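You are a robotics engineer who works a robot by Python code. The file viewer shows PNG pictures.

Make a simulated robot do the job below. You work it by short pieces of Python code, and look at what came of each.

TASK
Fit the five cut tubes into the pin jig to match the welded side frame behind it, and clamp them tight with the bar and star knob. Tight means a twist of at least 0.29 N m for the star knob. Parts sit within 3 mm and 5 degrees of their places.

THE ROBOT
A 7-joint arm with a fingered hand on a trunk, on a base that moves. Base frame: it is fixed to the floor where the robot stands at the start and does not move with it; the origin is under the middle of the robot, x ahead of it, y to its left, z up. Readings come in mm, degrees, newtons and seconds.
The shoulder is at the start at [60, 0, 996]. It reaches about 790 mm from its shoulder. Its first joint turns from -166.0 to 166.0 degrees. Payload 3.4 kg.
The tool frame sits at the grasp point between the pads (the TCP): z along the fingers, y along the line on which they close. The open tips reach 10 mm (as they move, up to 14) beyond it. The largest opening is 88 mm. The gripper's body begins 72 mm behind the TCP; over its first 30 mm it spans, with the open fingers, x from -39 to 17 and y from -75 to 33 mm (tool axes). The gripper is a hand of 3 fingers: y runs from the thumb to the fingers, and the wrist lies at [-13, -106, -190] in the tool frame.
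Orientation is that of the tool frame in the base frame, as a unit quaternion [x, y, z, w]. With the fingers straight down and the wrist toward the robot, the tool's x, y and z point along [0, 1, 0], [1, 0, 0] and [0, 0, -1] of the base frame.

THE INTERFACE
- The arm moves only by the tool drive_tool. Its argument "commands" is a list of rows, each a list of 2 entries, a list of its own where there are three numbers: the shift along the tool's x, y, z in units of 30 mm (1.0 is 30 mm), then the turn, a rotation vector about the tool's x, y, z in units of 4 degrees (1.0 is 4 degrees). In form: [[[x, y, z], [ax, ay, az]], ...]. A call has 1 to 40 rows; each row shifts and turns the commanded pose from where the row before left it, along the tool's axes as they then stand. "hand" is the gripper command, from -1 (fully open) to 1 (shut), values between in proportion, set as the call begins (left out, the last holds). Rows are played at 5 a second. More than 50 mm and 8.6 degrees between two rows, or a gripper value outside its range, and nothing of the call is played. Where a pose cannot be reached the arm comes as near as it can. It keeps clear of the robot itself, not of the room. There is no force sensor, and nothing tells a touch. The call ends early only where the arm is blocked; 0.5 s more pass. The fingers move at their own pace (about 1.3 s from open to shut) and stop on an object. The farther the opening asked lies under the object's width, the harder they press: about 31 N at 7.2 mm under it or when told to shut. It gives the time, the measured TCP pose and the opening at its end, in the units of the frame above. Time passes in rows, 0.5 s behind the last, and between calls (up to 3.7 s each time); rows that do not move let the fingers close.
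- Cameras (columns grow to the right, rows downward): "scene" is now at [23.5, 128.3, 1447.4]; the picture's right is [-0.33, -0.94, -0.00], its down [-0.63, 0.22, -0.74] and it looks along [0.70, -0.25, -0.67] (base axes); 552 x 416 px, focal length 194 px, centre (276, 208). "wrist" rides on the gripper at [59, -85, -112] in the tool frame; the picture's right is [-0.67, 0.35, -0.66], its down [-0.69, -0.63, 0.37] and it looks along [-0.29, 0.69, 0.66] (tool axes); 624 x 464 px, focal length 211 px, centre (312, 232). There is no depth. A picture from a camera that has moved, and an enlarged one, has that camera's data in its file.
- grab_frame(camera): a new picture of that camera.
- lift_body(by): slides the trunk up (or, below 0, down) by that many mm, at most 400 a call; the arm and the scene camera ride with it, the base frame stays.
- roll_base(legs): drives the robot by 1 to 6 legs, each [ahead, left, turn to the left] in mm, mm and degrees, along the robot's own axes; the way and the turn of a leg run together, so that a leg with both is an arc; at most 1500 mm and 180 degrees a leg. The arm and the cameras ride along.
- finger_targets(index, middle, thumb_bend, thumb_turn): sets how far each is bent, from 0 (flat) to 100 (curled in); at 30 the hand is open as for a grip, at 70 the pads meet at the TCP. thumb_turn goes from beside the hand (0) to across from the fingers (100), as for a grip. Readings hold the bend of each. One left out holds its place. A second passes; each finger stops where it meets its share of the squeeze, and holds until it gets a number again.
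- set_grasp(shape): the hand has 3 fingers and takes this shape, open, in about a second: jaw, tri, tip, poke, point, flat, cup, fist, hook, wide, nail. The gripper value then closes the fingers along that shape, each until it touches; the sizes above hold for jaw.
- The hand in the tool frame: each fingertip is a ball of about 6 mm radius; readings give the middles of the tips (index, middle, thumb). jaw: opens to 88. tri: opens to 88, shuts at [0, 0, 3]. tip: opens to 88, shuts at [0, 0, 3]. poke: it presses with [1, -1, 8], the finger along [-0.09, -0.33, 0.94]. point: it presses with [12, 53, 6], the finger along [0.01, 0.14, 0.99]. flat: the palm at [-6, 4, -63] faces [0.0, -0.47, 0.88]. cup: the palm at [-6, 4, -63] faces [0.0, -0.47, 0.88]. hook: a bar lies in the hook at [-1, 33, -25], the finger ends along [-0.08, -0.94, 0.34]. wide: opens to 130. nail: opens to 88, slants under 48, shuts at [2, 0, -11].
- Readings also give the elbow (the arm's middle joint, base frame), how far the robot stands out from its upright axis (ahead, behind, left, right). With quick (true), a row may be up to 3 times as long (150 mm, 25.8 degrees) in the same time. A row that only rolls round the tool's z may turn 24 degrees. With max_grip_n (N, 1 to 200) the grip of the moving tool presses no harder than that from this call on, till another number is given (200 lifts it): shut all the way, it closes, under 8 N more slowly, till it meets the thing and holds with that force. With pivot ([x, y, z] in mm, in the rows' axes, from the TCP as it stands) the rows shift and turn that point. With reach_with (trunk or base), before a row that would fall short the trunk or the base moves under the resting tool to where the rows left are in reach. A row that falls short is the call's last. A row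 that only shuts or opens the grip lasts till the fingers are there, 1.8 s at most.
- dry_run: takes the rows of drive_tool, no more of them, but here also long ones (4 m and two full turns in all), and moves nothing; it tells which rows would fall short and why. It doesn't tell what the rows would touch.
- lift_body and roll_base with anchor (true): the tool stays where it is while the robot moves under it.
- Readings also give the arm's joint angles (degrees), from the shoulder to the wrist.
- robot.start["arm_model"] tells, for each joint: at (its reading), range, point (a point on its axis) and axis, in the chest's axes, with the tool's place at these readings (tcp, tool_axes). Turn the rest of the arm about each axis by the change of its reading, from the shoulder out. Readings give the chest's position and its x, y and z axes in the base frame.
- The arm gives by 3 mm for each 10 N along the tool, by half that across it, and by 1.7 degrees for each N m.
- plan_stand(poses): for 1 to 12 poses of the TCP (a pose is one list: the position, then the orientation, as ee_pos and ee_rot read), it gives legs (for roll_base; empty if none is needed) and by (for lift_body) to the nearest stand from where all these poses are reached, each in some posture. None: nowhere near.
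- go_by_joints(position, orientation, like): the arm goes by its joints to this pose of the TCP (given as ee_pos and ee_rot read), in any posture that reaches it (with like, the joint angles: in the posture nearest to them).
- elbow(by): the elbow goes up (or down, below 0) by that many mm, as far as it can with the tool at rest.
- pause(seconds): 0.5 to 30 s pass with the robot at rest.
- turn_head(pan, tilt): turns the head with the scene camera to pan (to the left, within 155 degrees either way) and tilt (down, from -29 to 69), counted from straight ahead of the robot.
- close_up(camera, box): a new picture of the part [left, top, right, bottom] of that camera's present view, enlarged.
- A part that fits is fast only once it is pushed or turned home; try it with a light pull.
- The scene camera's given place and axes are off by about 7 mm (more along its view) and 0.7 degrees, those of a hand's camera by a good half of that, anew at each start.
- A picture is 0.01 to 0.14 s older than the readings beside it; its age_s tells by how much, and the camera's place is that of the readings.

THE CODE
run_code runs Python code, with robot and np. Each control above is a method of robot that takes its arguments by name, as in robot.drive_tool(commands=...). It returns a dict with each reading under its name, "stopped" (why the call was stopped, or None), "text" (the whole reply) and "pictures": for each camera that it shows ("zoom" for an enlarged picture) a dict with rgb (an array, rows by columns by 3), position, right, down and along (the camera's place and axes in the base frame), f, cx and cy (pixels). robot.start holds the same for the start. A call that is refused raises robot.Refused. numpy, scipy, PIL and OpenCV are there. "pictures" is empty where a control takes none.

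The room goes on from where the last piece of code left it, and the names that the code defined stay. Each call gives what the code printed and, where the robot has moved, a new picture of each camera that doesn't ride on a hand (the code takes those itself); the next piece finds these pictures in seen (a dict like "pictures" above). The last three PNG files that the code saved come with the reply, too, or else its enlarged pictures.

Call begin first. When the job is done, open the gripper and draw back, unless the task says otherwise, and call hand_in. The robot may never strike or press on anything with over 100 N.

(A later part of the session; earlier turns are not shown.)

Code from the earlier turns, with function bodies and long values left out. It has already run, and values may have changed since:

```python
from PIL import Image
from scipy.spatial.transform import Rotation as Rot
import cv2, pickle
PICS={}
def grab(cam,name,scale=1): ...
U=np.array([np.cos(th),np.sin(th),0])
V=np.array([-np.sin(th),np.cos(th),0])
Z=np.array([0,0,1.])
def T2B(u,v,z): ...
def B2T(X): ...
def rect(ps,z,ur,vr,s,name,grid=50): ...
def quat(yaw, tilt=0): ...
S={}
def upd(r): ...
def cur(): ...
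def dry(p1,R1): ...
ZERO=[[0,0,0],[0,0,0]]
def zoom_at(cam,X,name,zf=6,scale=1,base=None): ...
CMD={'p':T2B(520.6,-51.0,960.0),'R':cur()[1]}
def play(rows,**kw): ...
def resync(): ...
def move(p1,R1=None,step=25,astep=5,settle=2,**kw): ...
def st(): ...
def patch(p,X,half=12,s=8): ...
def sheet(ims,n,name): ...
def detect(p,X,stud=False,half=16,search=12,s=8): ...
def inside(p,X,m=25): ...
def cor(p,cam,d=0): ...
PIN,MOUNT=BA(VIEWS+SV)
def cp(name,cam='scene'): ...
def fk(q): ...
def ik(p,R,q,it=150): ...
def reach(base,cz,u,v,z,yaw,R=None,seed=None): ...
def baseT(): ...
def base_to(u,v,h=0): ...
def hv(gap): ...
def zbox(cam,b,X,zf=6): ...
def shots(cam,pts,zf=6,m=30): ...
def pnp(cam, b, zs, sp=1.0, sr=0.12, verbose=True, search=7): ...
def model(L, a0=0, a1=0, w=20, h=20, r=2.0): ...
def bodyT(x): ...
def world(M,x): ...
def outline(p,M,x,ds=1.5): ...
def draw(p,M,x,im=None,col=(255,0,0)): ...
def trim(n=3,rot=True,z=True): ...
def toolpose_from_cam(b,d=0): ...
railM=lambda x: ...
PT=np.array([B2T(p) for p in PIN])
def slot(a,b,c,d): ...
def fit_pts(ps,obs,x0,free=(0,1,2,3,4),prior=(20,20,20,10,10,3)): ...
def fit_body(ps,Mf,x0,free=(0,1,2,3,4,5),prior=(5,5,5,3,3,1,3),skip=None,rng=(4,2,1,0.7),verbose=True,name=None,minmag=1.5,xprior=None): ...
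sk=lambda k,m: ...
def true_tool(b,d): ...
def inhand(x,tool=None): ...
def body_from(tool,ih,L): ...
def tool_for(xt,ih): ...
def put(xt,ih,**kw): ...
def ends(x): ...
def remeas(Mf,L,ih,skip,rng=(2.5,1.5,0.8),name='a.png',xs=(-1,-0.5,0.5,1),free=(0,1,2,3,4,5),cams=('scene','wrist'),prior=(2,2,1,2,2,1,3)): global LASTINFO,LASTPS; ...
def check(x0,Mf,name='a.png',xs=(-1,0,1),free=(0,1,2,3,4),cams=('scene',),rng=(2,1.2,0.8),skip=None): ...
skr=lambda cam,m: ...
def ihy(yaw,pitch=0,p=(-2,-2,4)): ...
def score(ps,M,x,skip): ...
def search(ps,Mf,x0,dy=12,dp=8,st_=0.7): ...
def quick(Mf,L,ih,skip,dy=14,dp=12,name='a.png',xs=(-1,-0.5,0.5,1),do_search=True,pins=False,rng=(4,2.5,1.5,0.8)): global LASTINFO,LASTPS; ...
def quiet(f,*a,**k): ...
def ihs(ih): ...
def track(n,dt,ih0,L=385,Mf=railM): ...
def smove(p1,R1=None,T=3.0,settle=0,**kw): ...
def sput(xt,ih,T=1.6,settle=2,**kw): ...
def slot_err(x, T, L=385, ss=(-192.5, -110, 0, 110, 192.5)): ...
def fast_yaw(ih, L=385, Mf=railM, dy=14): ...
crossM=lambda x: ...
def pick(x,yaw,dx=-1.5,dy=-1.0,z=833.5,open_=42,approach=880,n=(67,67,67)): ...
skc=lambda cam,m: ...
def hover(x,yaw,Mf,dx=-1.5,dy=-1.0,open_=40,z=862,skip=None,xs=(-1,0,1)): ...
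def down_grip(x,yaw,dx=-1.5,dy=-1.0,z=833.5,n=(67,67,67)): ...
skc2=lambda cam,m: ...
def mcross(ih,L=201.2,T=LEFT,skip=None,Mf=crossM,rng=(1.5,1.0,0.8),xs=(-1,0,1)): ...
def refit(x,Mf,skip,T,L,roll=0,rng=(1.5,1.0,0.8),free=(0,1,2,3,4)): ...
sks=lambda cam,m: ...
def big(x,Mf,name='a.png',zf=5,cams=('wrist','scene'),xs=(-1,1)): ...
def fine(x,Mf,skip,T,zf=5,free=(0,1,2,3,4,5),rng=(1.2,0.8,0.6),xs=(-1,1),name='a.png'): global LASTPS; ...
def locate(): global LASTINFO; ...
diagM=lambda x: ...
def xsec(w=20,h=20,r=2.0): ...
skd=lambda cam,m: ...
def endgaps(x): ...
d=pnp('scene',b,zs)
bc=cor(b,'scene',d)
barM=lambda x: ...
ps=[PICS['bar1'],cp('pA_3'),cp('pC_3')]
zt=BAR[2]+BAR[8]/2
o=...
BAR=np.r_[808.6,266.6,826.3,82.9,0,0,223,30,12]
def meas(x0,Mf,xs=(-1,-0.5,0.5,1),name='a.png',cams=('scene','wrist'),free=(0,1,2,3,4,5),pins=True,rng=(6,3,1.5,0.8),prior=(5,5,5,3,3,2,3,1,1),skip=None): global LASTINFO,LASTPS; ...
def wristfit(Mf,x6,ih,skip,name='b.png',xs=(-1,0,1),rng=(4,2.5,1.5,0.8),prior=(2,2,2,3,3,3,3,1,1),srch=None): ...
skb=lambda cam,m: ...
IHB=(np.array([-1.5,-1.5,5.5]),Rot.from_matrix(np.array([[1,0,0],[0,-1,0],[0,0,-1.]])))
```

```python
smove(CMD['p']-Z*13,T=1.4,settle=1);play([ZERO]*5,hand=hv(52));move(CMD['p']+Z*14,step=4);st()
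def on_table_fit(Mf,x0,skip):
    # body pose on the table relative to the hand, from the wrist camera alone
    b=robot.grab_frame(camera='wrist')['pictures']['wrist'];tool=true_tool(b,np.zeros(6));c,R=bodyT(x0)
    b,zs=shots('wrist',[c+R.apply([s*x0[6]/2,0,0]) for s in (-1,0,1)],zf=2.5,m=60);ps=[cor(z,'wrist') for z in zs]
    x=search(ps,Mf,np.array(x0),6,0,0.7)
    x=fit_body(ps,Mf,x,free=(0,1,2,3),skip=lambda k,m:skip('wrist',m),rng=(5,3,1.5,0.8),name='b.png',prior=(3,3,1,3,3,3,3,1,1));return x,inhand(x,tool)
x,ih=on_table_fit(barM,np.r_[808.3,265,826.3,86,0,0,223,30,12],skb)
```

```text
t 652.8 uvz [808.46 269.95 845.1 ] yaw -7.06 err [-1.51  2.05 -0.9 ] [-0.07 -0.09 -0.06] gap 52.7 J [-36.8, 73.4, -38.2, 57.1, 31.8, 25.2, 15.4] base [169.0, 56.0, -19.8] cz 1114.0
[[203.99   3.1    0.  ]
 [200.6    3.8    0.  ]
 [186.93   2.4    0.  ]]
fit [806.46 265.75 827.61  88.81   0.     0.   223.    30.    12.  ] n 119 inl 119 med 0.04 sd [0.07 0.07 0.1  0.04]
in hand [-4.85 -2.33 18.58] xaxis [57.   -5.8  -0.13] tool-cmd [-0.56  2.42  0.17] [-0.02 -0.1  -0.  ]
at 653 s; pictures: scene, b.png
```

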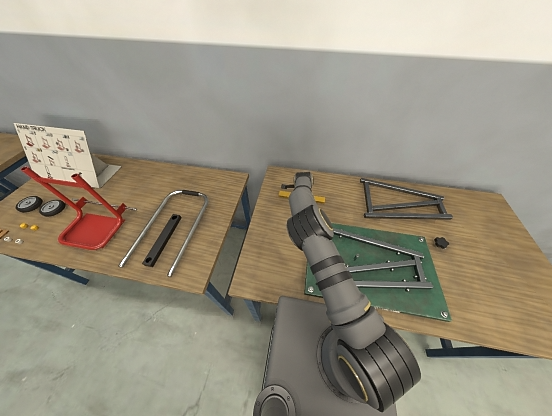

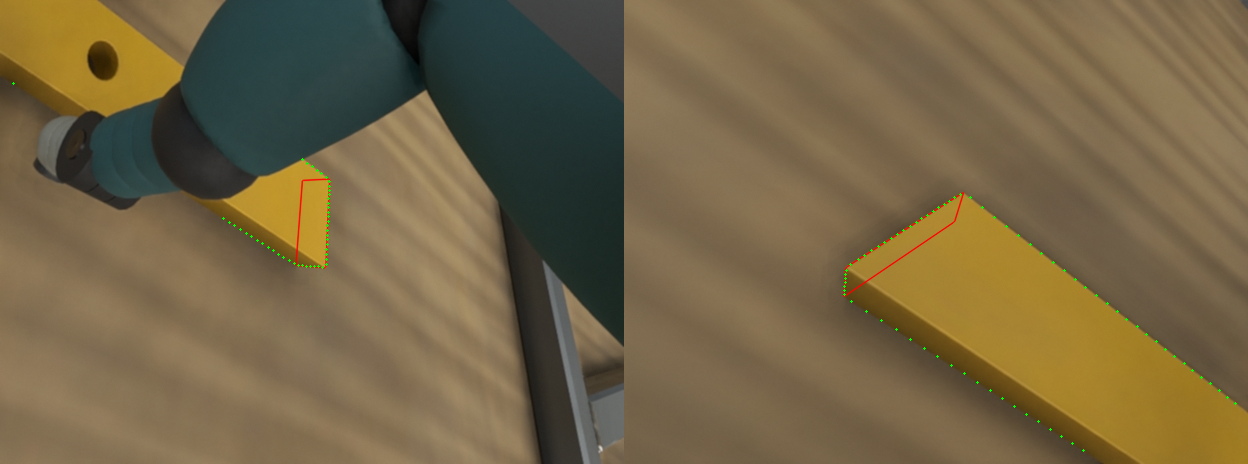

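```python
def align(ih,want,yaw_only=True):
    # shift/turn the commanded pose so that the body comes to 'want' (xyz in hand) with zero yaw in hand
    xa=ih[1].as_matrix()[:,0];s=np.sign(xa[0]);a=np.arctan2(s*xa[1],s*xa[0]);dR=Rot.from_euler('z',a)
    dp=ih[0]-dR.apply(want);return CMD['p']+CMD['R'].apply(dp),CMD['R']*dR
p1,R1=align(ih,[-0.8,-1.5,14]);move(p1,R1,step=2,astep=1.5);st()
x,ih=on_table_fit(barM,x,skb)
p1,R1=align(ih,[-0.8,-1.5,4.6]);move(p1,R1,step=1.5,astep=1.5);st()
x,ih=on_table_fit(barM,x,skb)
upd(robot.finger_targets(index=64,middle=64,thumb_bend=64));upd(robot.pause(seconds=0.5));print(S['finger_gap'],S['fingertips'],S['bend'])
smove(CMD['p']+Z*18,T=1.6,settle=2);st();print(S['fingertips'])
ih=wristfit(barM,[223,30,12],IHB,skb,srch=(5,5,0.8));upd(robot.pause(seconds=3));ih=wristfit(barM,[223,30,12],ih,skb)
```

```text
t 654.5 uvz [807.72 265.45 842.2 ] yaw -1.37 err [-0.85  1.31  0.76] [ 0.08 -0.07 -0.18] gap 52.7 J [-33.1, 70.7, -31.6, 59.5, 31.7, 21.5, 5.3] base [169.0, 56.0, -19.8] cz 1114.0
[[396.79  -0.4    0.  ]
 [375.45   0.3    0.  ]
 [345.02  -1.1    0.  ]]
fit [807.21 265.15 827.2   88.73   0.     0.   223.    30.    12.  ] n 199 inl 199 med 0.03 sd [0.06 0.07 0.07 0.03]
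in hand [-1.47 -1.25 14.89] xaxis [57.3  -0.25 -0.12] tool-cmd [-0.06  2.48  0.64] [-0.01 -0.2  -0.34]
t 656.4 uvz [808.18 264.76 831.5 ] yaw -1.53 err [-0.58  1.31  0.35] [-0.01 -0.01 -0.59] gap 52.7 J [-32.5, 72.3, -31.1, 58.6, 31.8, 20.7, 5.4] base [169.0, 56.0, -19.8] cz 1114.0
[[369.74   0.3    0.  ]
 [365.72  -0.4    0.  ]
 [346.88   1.     0.  ]]
fit [807.53 265.63 826.44  88.86   0.     0.   223.    30.    12.  ] n 190 inl 188 med 0.03 sd [0.06 0.07 0.07 0.03]
in hand [-0.2  -1.78  3.7 ] xaxis [57.29 -0.33 -0.17] tool-cmd [ 0.57  2.34 -1.02] [-0.07 -0.06 -0.53]
21.9 [[5.0, 16.5, 4.9], [-9.9, 17.1, 4.8], [0.8, -20.3, 4.0]] [58.0, 58.0, 66.0, 100.0]
t 660.3 uvz [808.43 264.64 847.6 ] yaw -1.28 err [-0.32  1.19 -1.55] [-0.01 -0.01 -0.34] gap 22.0 J [-33.0, 69.6, -31.4, 60.2, 31.3, 21.8, 5.1] base [169.0, 56.0, -19.8] cz 1113.2
[[5.2, 18.1, 5.3], [-9.6, 17.4, 6.0], [2.7, -19.1, 4.1]]
[[404.15  -2.6   -2.6 ]
 [401.69  -1.8   -2.6 ]
 [398.45  -2.6   -1.8 ]]
fit [807.76 265.77 841.66  85.84  -1.51  -0.76 223.    30.    12.  ] n 196 inl 196 med 0.04 sd [0.14 0.26 0.18 0.12 0.17 0.46]
in hand [-0.27 -1.05  5.59] xaxis [57.21  2.71 -1.6 ] tool-cmd [ 0.08  2.57 -1.9 ] [ 0.03 -0.07 -0.51]
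fit [807.79 265.71 841.43  85.8   -1.45  -0.84 223.    30.    12.  ] n 194 inl 194 med 0.04 sd [0.14 0.26 0.18 0.12 0.17 0.46]
in hand [-0.22 -1.03  5.62] xaxis [57.21  2.74 -1.54] tool-cmd [ 0.09  2.46 -2.1 ] [ 0.02 -0.07 -0.52]
at 663 s; pictures: scene, b.png
```

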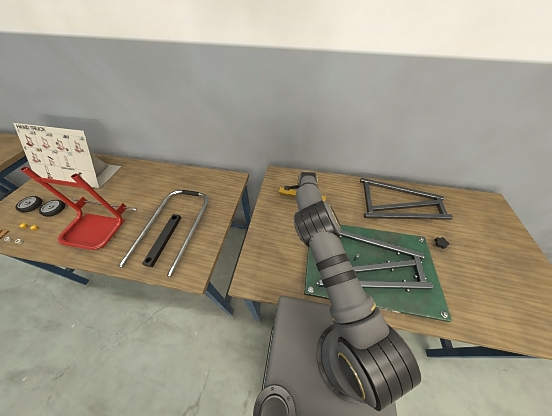

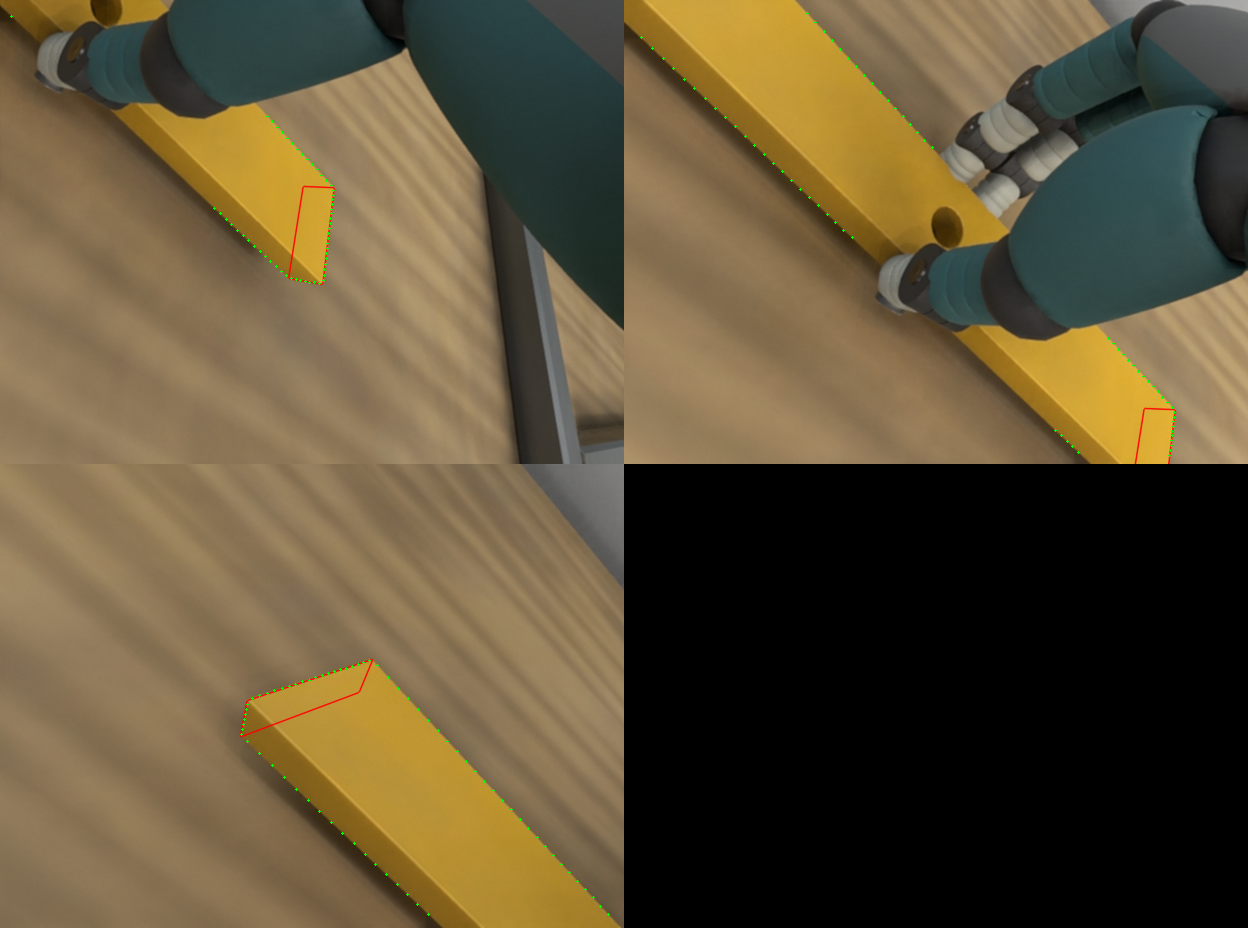

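```python
STUD=PT[23].copy();BT=np.array([STUD[0],STUD[1],866.2,179.74]);IH=ih;BIAS=np.array([0,1.8,-1.5])
smove(CMD['p']+Z*72,T=2)
pp,RR=tool_for([BT[0],BT[1],915,BT[3]],IH);print(dry(pp,RR)['text'])
sput([BT[0],BT[1],915,BT[3]],IH,T=6,settle=0);st()
upd(robot.turn_head(pan=-25,tilt=62))
sput([BT[0],BT[1],898,BT[3]],IH,T=1.6,settle=2);st()
def fine(x,Mf,skip,T,zf=5,free=(0,1,2,3,4,5),rng=(1.2,0.8,0.6),xs=(-1,1),name='a.png'):
    global LASTPS
    ps=[];kinds=[];c,R=bodyT(x)
    for cam in ('scene','wrist'):
        b,d=LASTINFO[cam];bc=cor(b,cam,d)
        for s in (xs if cam=='wrist' else ((-1,1) if x[6]>250 else (0,))):
            X=c+R.apply([s*(x[6]/2-8),0,0])
            if inside(bc,X,-10): ps.append(cor(zbox(cam,bc,X,zf=zf if cam=='wrist' else 5),cam,d));kinds.append(cam)
    LASTPS=ps
    x=fit_body(ps,Mf,x,free=free,skip=lambda k,m:skip(kinds[k],m),rng=rng,name=name,prior=(3,3,1.5,3,3,3,1,1,1));i2=inhand(x);L=x[6];E=slot_err(x,T,ss=(-L/2,0,L/2));return x,i2,E
skb=lambda cam,m:(m[0]<25) if cam=='scene' else (-70<m[0]<15)
x,ih,E=fine(np.r_[body_from(locate(),IH,223),30,12],barM,skb,BT,zf=3.5,xs=(-1,0.3,1),rng=(4,2,1.2,0.8))
```

```text
every row is in reach
fingertips at the last pose, as now bent (base frame): [[500.0, -115.0, 914.0], [514.0, -121.0, 914.0], [492.0, -152.0, 916.0]]
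t 672.8 uvz [514.55  41.54 920.8 ] yaw 92.11 err [-0.8   3.58 -1.29] [ 0.28 -0.12 -0.37] gap 22.0 J [52.2, 29.1, 28.0, 114.7, 22.6, 58.0, -133.5] base [169.0, 56.0, -19.8] cz 1112.9
t 676.4 uvz [513.52  38.74 902.7 ] yaw 92.00 err [-1.82  0.78 -2.39] [ 0.28 -0.12 -0.48] gap 22.0 J [51.8, 32.0, 27.3, 114.6, 21.9, 55.6, -134.5] base [169.0, 56.0, -19.8] cz 1112.9
scene pins 10 med err 0.16 max 0.23 shift uvz [0.24 0.48 0.47] rot [ 0.03  0.04 -0.03]
no pins
fit [516.2   38.34 897.   177.84  -0.23   0.59 223.    30.    12.  ] n 204 inl 179 med 0.13 sd [0.11 0.06 0.08 0.05 0.07 0.47]
in hand [-0.92 -1.44  6.2 ] xaxis [57.12  4.14 -1.84] tool-cmd [-0.29  1.86 -1.94] [ 0.32 -0.06 -0.49]
   along -0.4 across [ 4.1  0.4 -3.3] bottom z [886.56 887.   887.44]
at 676 s; pictures: scene, a.png
```

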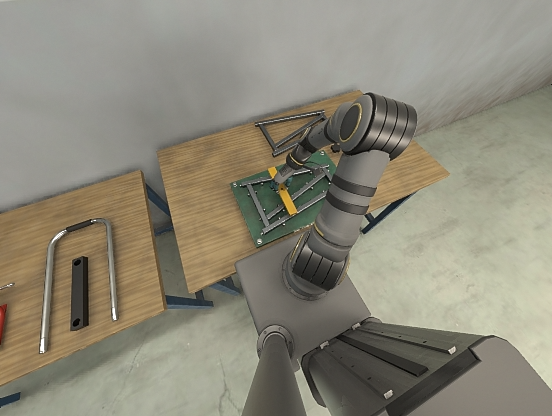

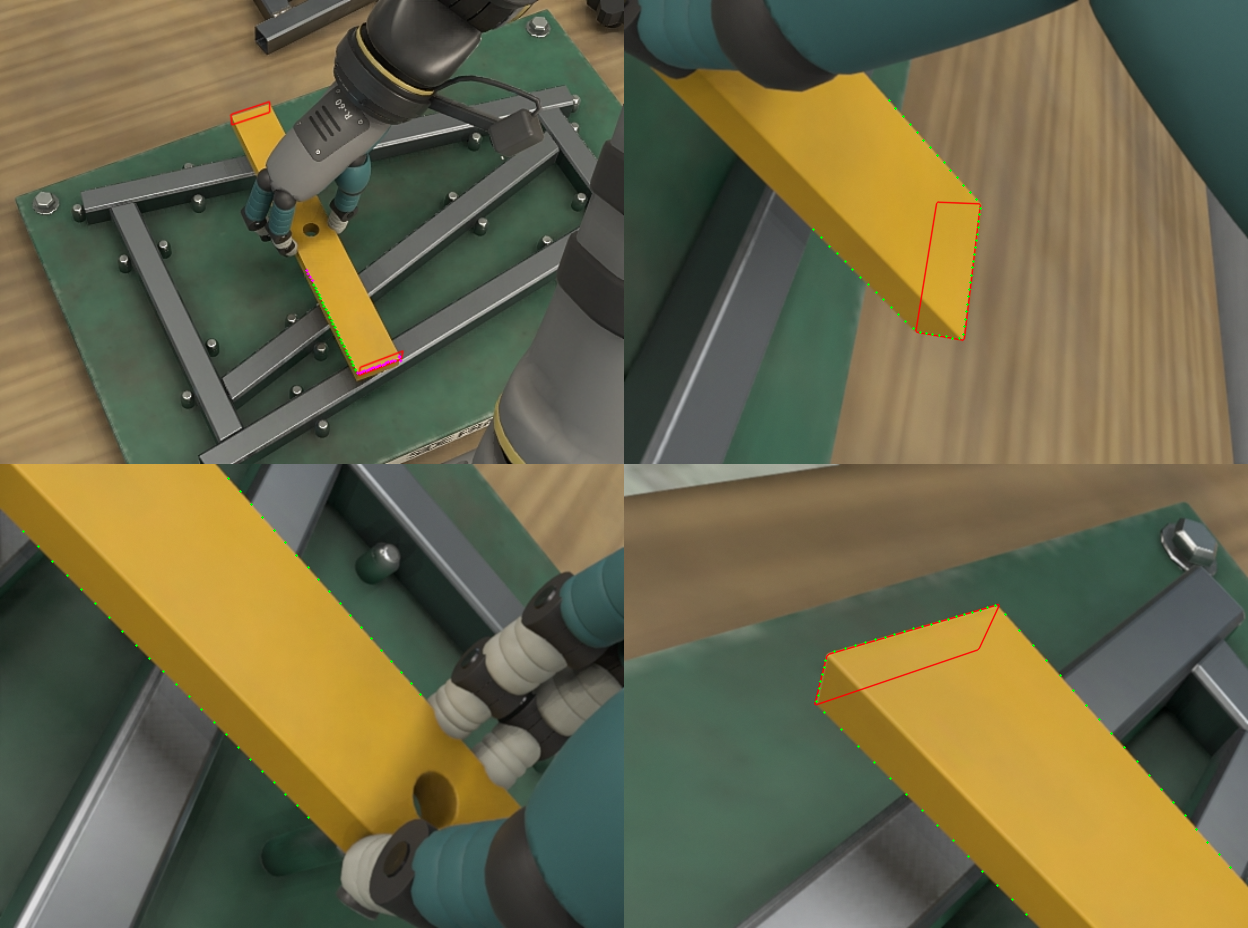

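```python
def bar_scene(x,name='a.png',rng=(4,2,1.2,0.7)):
    b,d=LASTINFO['scene'];bc=cor(b,'scene',d);p=cor(zbox('scene',bc,bodyT(x)[0],zf=6),'scene',d)
    x=fit_body([p],barM,x,free=(0,1,3),skip=lambda k,m:-88<m[0]<25,rng=rng,name=None,prior=(3,3,1.5,3,3,3,1,1,1))
    top=world(np.array([[0,0,6.]]),x)[0];im=patch(p,top,12,16).copy();cv2.circle(im,(192,192),int(5.6*16),(255,0,0),1)
    c=((top-PIN[23])@V*16+192,(top-PIN[23])@U*16+192);cv2.drawMarker(im,(int(c[0]),int(c[1])),(0,255,255),0,20,1)
    Image.fromarray(np.concatenate([cv2.resize(draw(p,barM(x),x),(1104,832)),np.concatenate([im,np.zeros((832-385,385,3),np.uint8)],0)],1)).save(name)
    print('   hole - stud: du %.2f dv %.2f'%(x[0]-STUD[0],x[1]-STUD[1]),'bottom z %.1f'%(x[2]-6),'yaw %.2f'%x[3]);return x
x0=x.copy();x0[0]-=1.5
xs=bar_scene(x0)
```

```text
fit [513.15  40.34 897.   177.07  -0.23   0.59 223.    30.    12.  ] n 126 inl 107 med 0.04 sd [0.12 0.06 0.04]
   hole - stud: du -2.62 dv 1.70 bottom z 891.0 yaw 177.07
at 676 s; pictures: a.png
```

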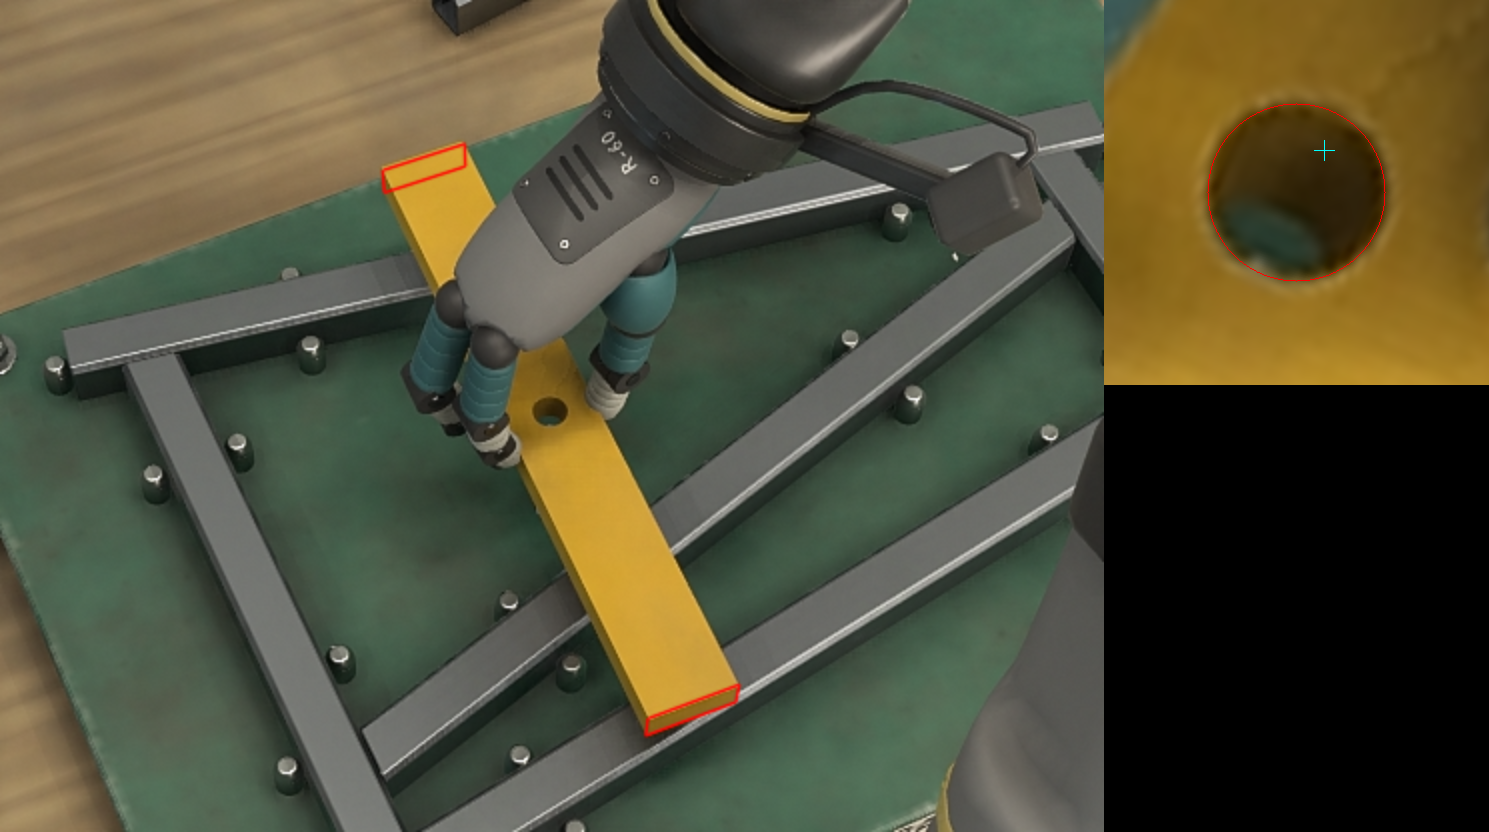

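```python
b2,z2=shots('wrist',list(PIN),zf=5,m=20);ims=[]
for i in range(24):
    for z in z2:
        pp=cor(z,'wrist')
        if (PIN[i]-pp['position'])@pp['along']>20 and inside(pp,PIN[i],15):
            Xd,sc=detect(pp,PIN[i],i==23,search=8,half=14);im=patch(pp,PIN[i],12,8).copy();cv2.circle(im,(96,96),23,(255,0,0),1)
            cv2.putText(im,'%d %.1f %s'%(i,sc,np.round(B2T(Xd-PIN[i])[:2],1)),(2,12),0,0.4,(255,255,0),1);ims.append(im);break
sheet(ims,6,'a.png');print(S['ee_pos'],b2['position'],b2['age_s'])
```

```text
[497.0, -134.9, 902.7] [ 414.5 -195.4 1014.6] 0.041
at 676 s; pictures: a.png
```

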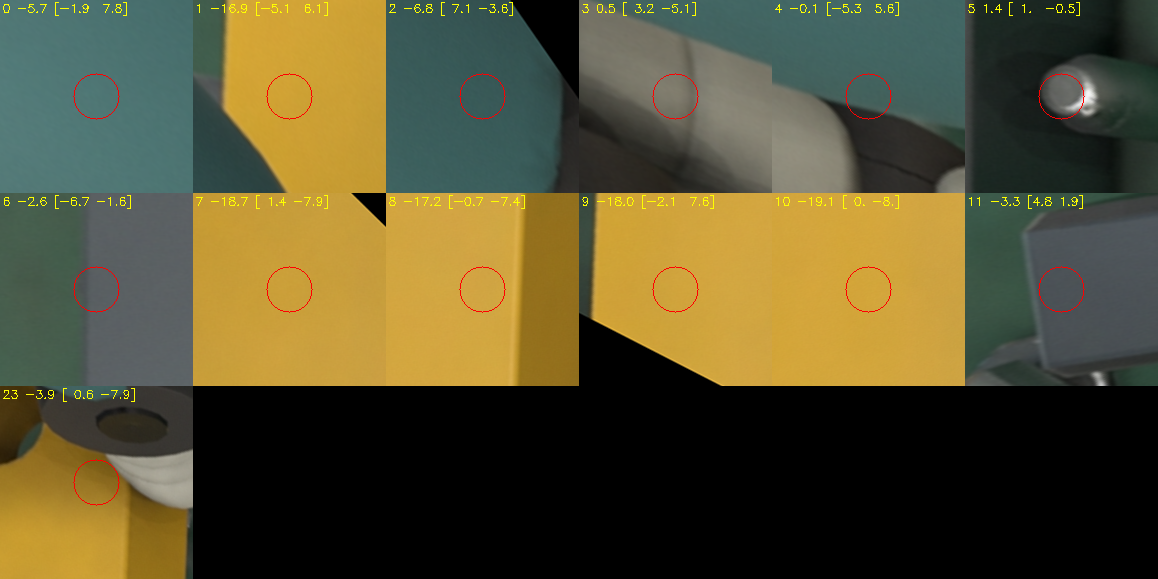

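```python
upd(robot.pause(seconds=1.0))
ihw=wristfit(barM,[223,30,12],ih,skb);tool=locate();xw=np.r_[body_from(tool,ihw,223),30,12];print('wrist',xw)
b,d=LASTINFO['scene'];bc=cor(b,'scene',d);p=cor(zbox('scene',bc,bodyT(x)[0],zf=6),'scene',d)
for zz in (893,895,897):
    x0=xw.copy();x0[:3]=[513.15+0.55*(897-zz),40.34-0.31*(897-zz),zz];x0[3]=177.1
    fit_body([p],barM,x0,free=(0,1,3),skip=lambda k,m:-88<m[0]<25,rng=(2,1.2,0.7),prior=(3,3,1.5,3,3,3,1,1,1))
x1=fit_body([p],barM,x0,free=(0,1,2,3,4),skip=lambda k,m:-88<m[0]<25,rng=(2,1.2,0.7),prior=(6,6,6,3,3,3,1,1,1),name='a.png')
print(B2T(bc['position']))
```

```text
fit [515.42  39.27 896.52 177.5    0.33  -0.18 223.    30.    12.  ] n 194 inl 194 med 0.05 sd [0.27 0.14 0.19 0.13 0.18 0.46]
in hand [-0.12 -1.03  6.67] xaxis [57.1   4.49 -1.29] tool-cmd [-0.27  2.42 -1.93] [ 0.33 -0.06 -0.49]
scene pins 11 med err 0.12 max 0.15 shift uvz [0.28 0.41 0.39] rot [ 0.03  0.04 -0.03]
no pins
wrist [515.42  39.27 896.52 177.5    0.33  -0.18 223.    30.    12.  ]
fit [515.2   39.68 893.   177.23   0.33  -0.18 223.    30.    12.  ] n 126 inl 103 med 0.15 sd [0.12 0.06 0.04]
fit [514.44  40.24 895.   177.2    0.33  -0.18 223.    30.    12.  ] n 126 inl 107 med 0.03 sd [0.12 0.06 0.04]
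fit [513.72  40.82 897.   177.19   0.33  -0.18 223.    30.    12.  ] n 126 inl 119 med 0.14 sd [0.1  0.06 0.04]
fit [514.56  40.27 895.13 177.34   0.84  -0.18 223.    30.    12.  ] n 126 inl 123 med 0.03 sd [0.9  0.53 1.76 0.1  0.33]
[ 150.93  233.38 1530.73]
at 677 s; pictures: scene, b.png, a.png
```

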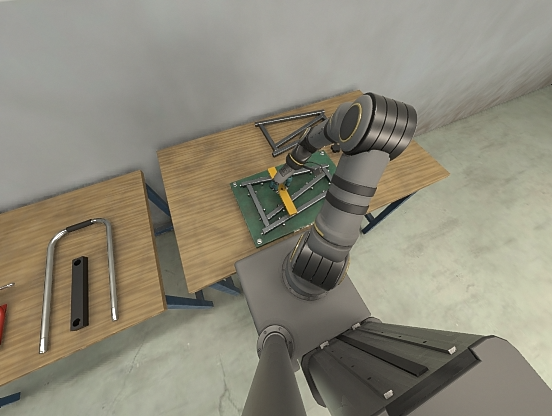

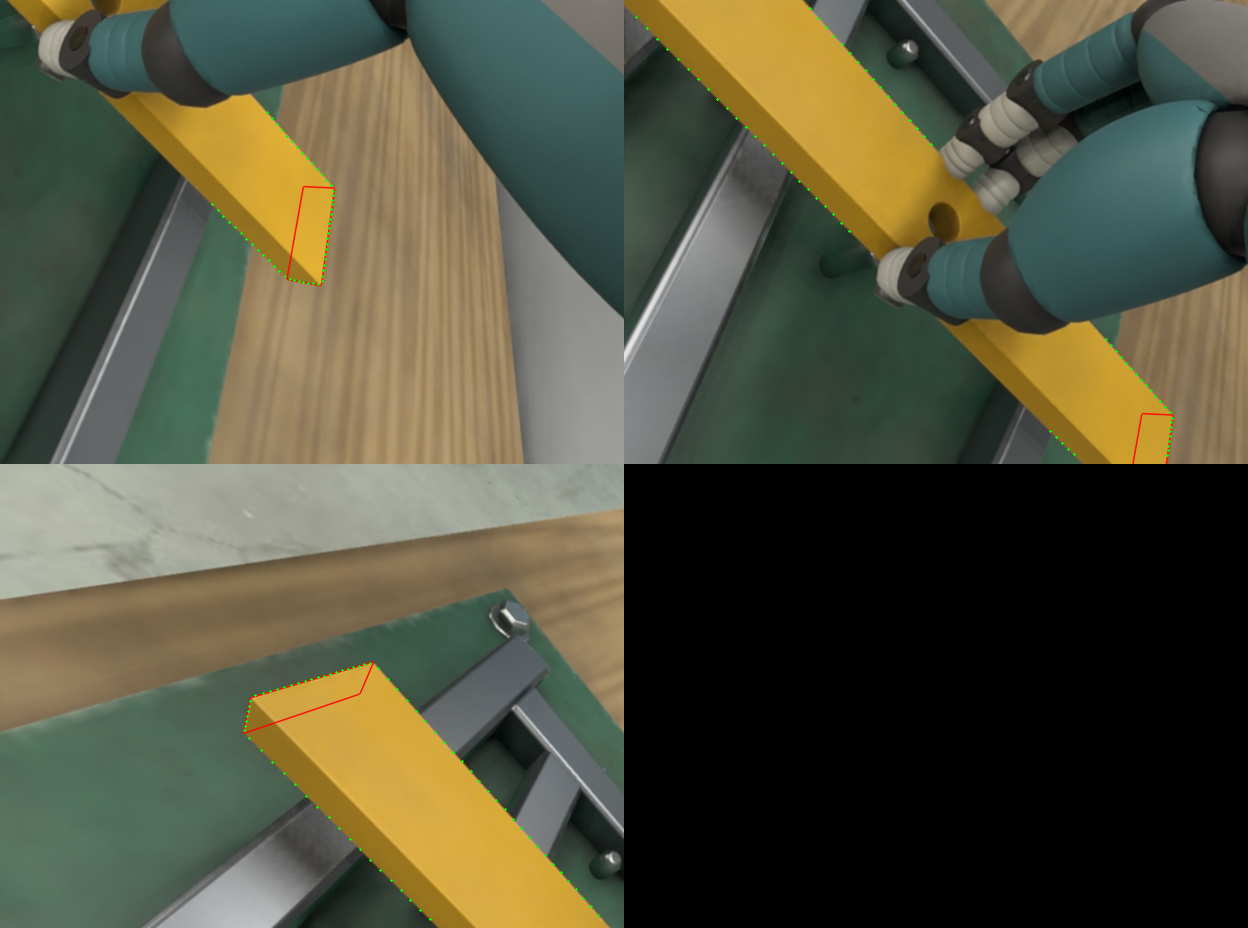

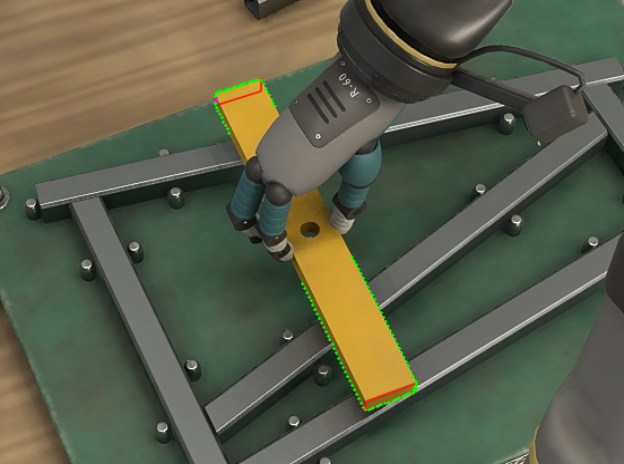

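```python
smove(CMD['p']+U*1.0-V*1.6-Z*2.0,Rot.from_euler('z',2.4,degrees=True)*CMD['R'],T=1.2,settle=2);st()
def bar_now(ih):
    ihw=quiet(wristfit,barM,[223,30,12],ih,skb,name=None);tool=quiet(locate);xw=np.r_[body_from(tool,ihw,223),30,12];print('wrist',xw[:6],ihw[0])
    b,d=LASTINFO['scene'];bc=cor(b,'scene',d);p=cor(zbox('scene',bc,bodyT(xw)[0],zf=6),'scene',d)
    ze=body_from(cur(),ihw,223)[2];x0=xw.copy();x0[2]=(xw[2]+ze)/2-0.6
    x1=fit_body([p],barM,x0,free=(0,1,2,3,4),skip=lambda k,m:-88<m[0]<25,rng=(3,2,1.2,0.7),prior=(3,3,0.6,3,1,3,1,1,1))
    xs=bar_scene(x1,rng=(1,0.7));return xs,xw,ihw
xs,xw,ih=bar_now(ihw)
```

```text
t 679.1 uvz [514.12  40.65 901.8 ] yaw 94.43 err [-2.23  4.29 -1.29] [ 0.25 -0.1  -0.45] gap 22.0 J [51.1, 33.2, 27.2, 113.2, 20.5, 56.6, -135.1] base [169.0, 56.0, -19.8] cz 1112.9
wrist [516.78  39.38 893.43 179.92   0.35  -0.22] [-0.07 -1.01  6.71]
fit [515.81  40.12 893.56 179.71   0.67  -0.22 223.    30.    12.  ] n 126 inl 122 med 0.04 sd [0.3  0.18 0.56 0.06 0.14]
fit [515.78  40.12 893.56 179.71   0.67  -0.22 223.    30.    12.  ] n 126 inl 121 med 0.00 sd [0.09 0.06 0.04]
   hole - stud: du 0.02 dv 1.48 bottom z 887.6 yaw 179.71
at 679 s; pictures: scene, a.png
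```

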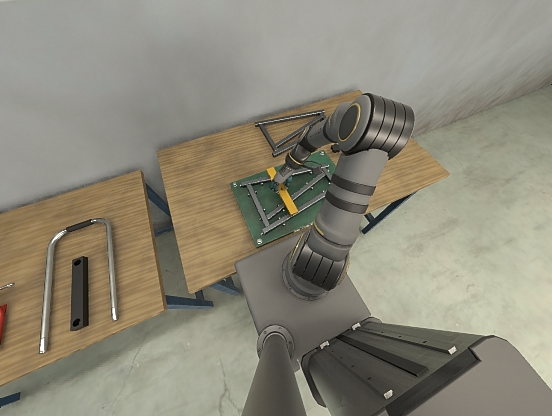

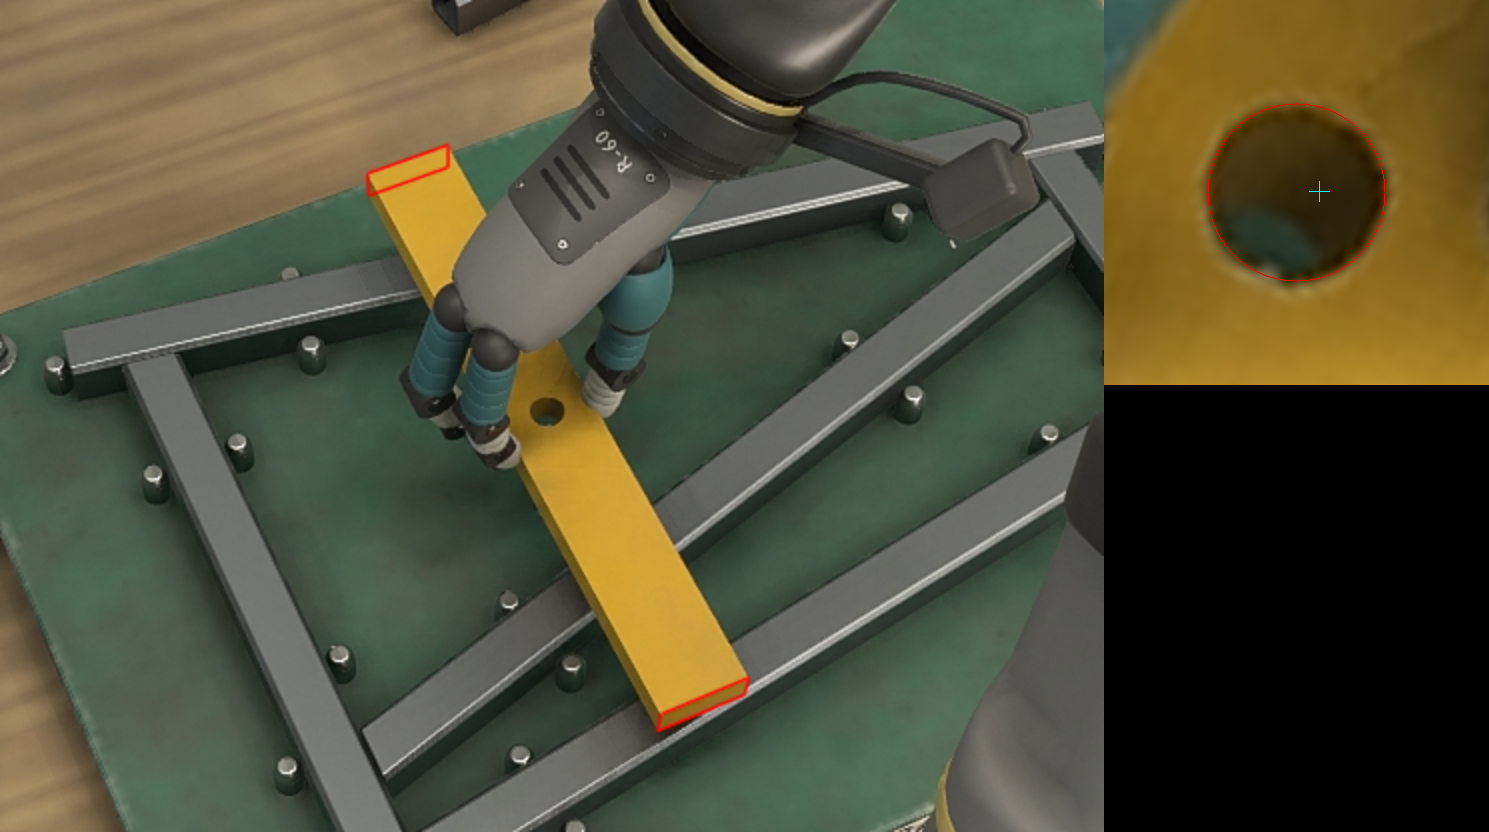

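```python
move(CMD['p']-V*0.8-Z*1.5,step=1,settle=0);move(CMD['p']-Z*5,step=0.7,settle=2);st()
xs,xw,ih=bar_now(ih)
```

```text
t 681.9 uvz [514.32  38.28 896.3 ] yaw 94.43 err [-2.02  2.72 -0.29] [ 0.23  0.01 -0.45] gap 22.0 J [51.1, 34.1, 27.0, 113.0, 20.2, 56.1, -135.4] base [169.0, 56.0, -19.8] cz 1112.9
wrist [517.24  37.14 889.31 179.9    0.28  -0.41] [-0.15 -1.05  6.69]
fit [515.59  38.38 888.75 179.67   0.6   -0.41 223.    30.    12.  ] n 126 inl 124 med 0.00 sd [0.3  0.18 0.56 0.06 0.13]
fit [515.58  38.37 888.75 179.67   0.6   -0.41 223.    30.    12.  ] n 126 inl 125 med 0.02 sd [0.09 0.06 0.04]
   hole - stud: du -0.19 dv -0.27 bottom z 882.7 yaw 179.67
at 682 s; pictures: scene, a.png
```

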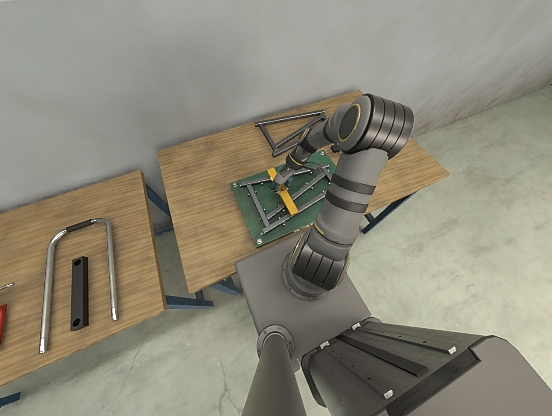

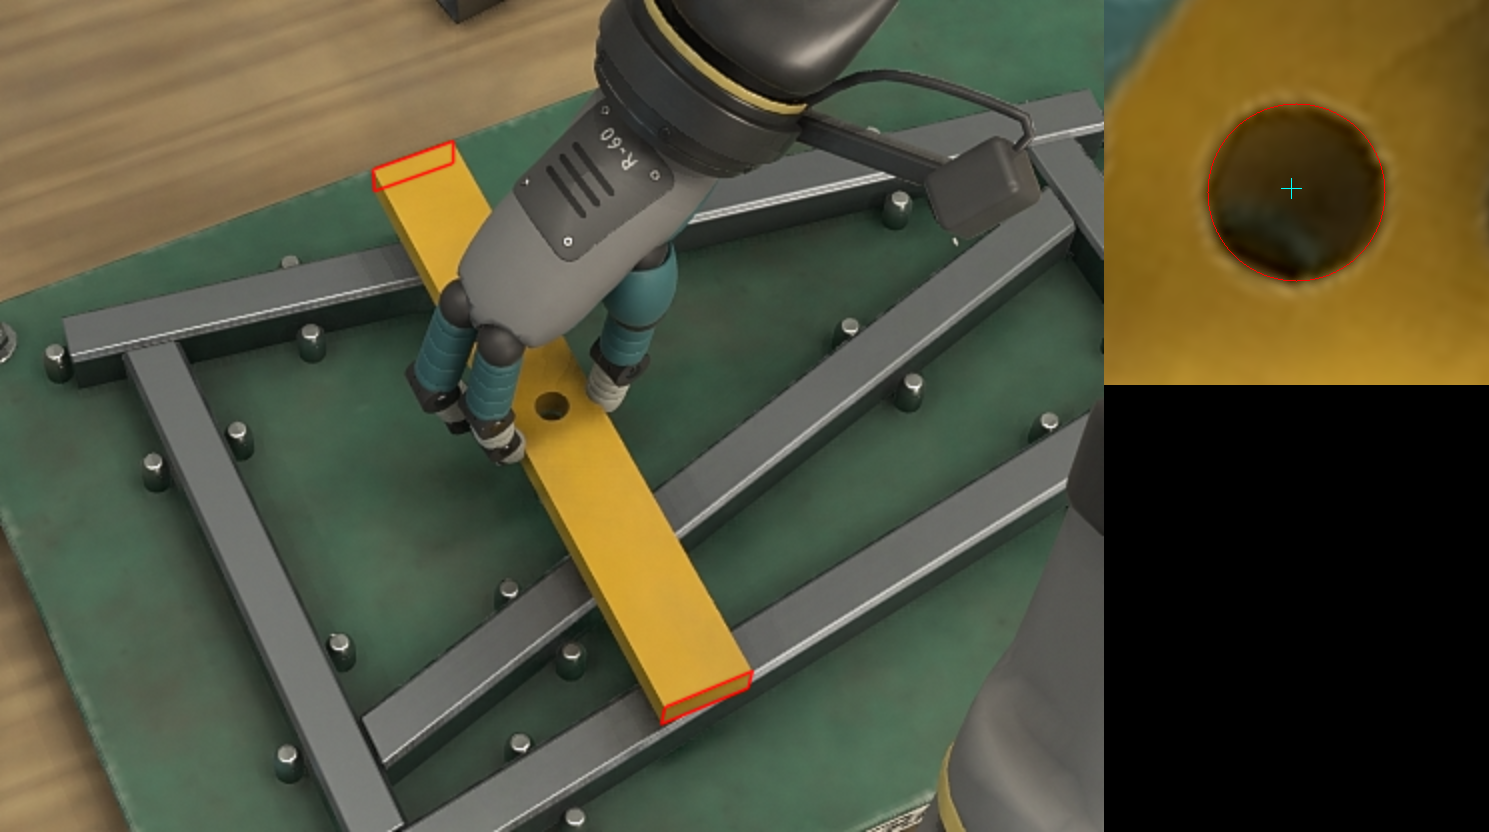

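```python
st()
print(S.keys())
print(ih, BT)
import inspect
```

```text
t 681.9 uvz [514.32  38.28 896.3 ] yaw 94.43 err [-2.02  2.72 -0.29] [ 0.23  0.01 -0.45] gap 22.0 J [51.1, 34.1, 27.0, 113.0, 20.2, 56.1, -135.4] base [169.0, 56.0, -19.8] cz 1112.9
dict_keys(['stopped', 'text', 'clock', 'ee_pos', 'ee_rot', 'finger_gap', 'shape', 'bend', 'fingertips', 'joint angles', 'elbow', 'trunk travel left (down, up)', 'robot x, y, heading', 'stands out', 'chest position', 'chest axes', 'head pan, tilt', "joints allow a turn about the tool's z of"])
(array([-0.15, -1.05,  6.69]), Rotation.from_matrix(array([[ 1.  ,  0.08, -0.02],
                            [ 0.08, -1.  , -0.02],
                            [-0.02,  0.02, -1.  ]]))) [515.76  38.64 866.2  179.74]
at 682 s; pictures: none, as the robot has not moved
```

```python
smove(CMD['p']+np.array([0,0,-6.]),T=2.0,settle=3);st()
xs,xw,ih2=bar_now(ih);print(xs)
grab('wrist','w',2);zoom_at('scene',T2B(515.76,38.64,875),'z',zf=4,scale=2);
```

```text
t 684.6 uvz [515.71  38.24 888.3 ] yaw 94.43 err [-0.63  2.68 -2.29] [ 0.23  0.01 -0.45] gap 22.2 J [50.7, 35.5, 26.7, 112.7, 19.9, 55.1, -135.6] base [169.0, 55.9, -19.8] cz 1112.9
wrist [516.8   38.12 881.57 179.64  -0.37  -0.33] [ 0.02 -0.94  6.79]
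fit [516.    38.87 880.89 179.4    0.22  -0.33 223.    30.    12.  ] n 126 inl 126 med 0.01 sd [0.29 0.18 0.57 0.06 0.13]
fit [516.    38.87 880.89 179.4    0.22  -0.33 223.    30.    12.  ] n 126 inl 124 med 0.01 sd [0.08 0.06 0.04]
   hole - stud: du 0.23 dv 0.23 bottom z 874.9 yaw 179.40
[516.    38.87 880.89 179.4    0.22  -0.33 223.    30.    12.  ]
at 685 s; pictures: scene, a.png, w.png, z.png
```

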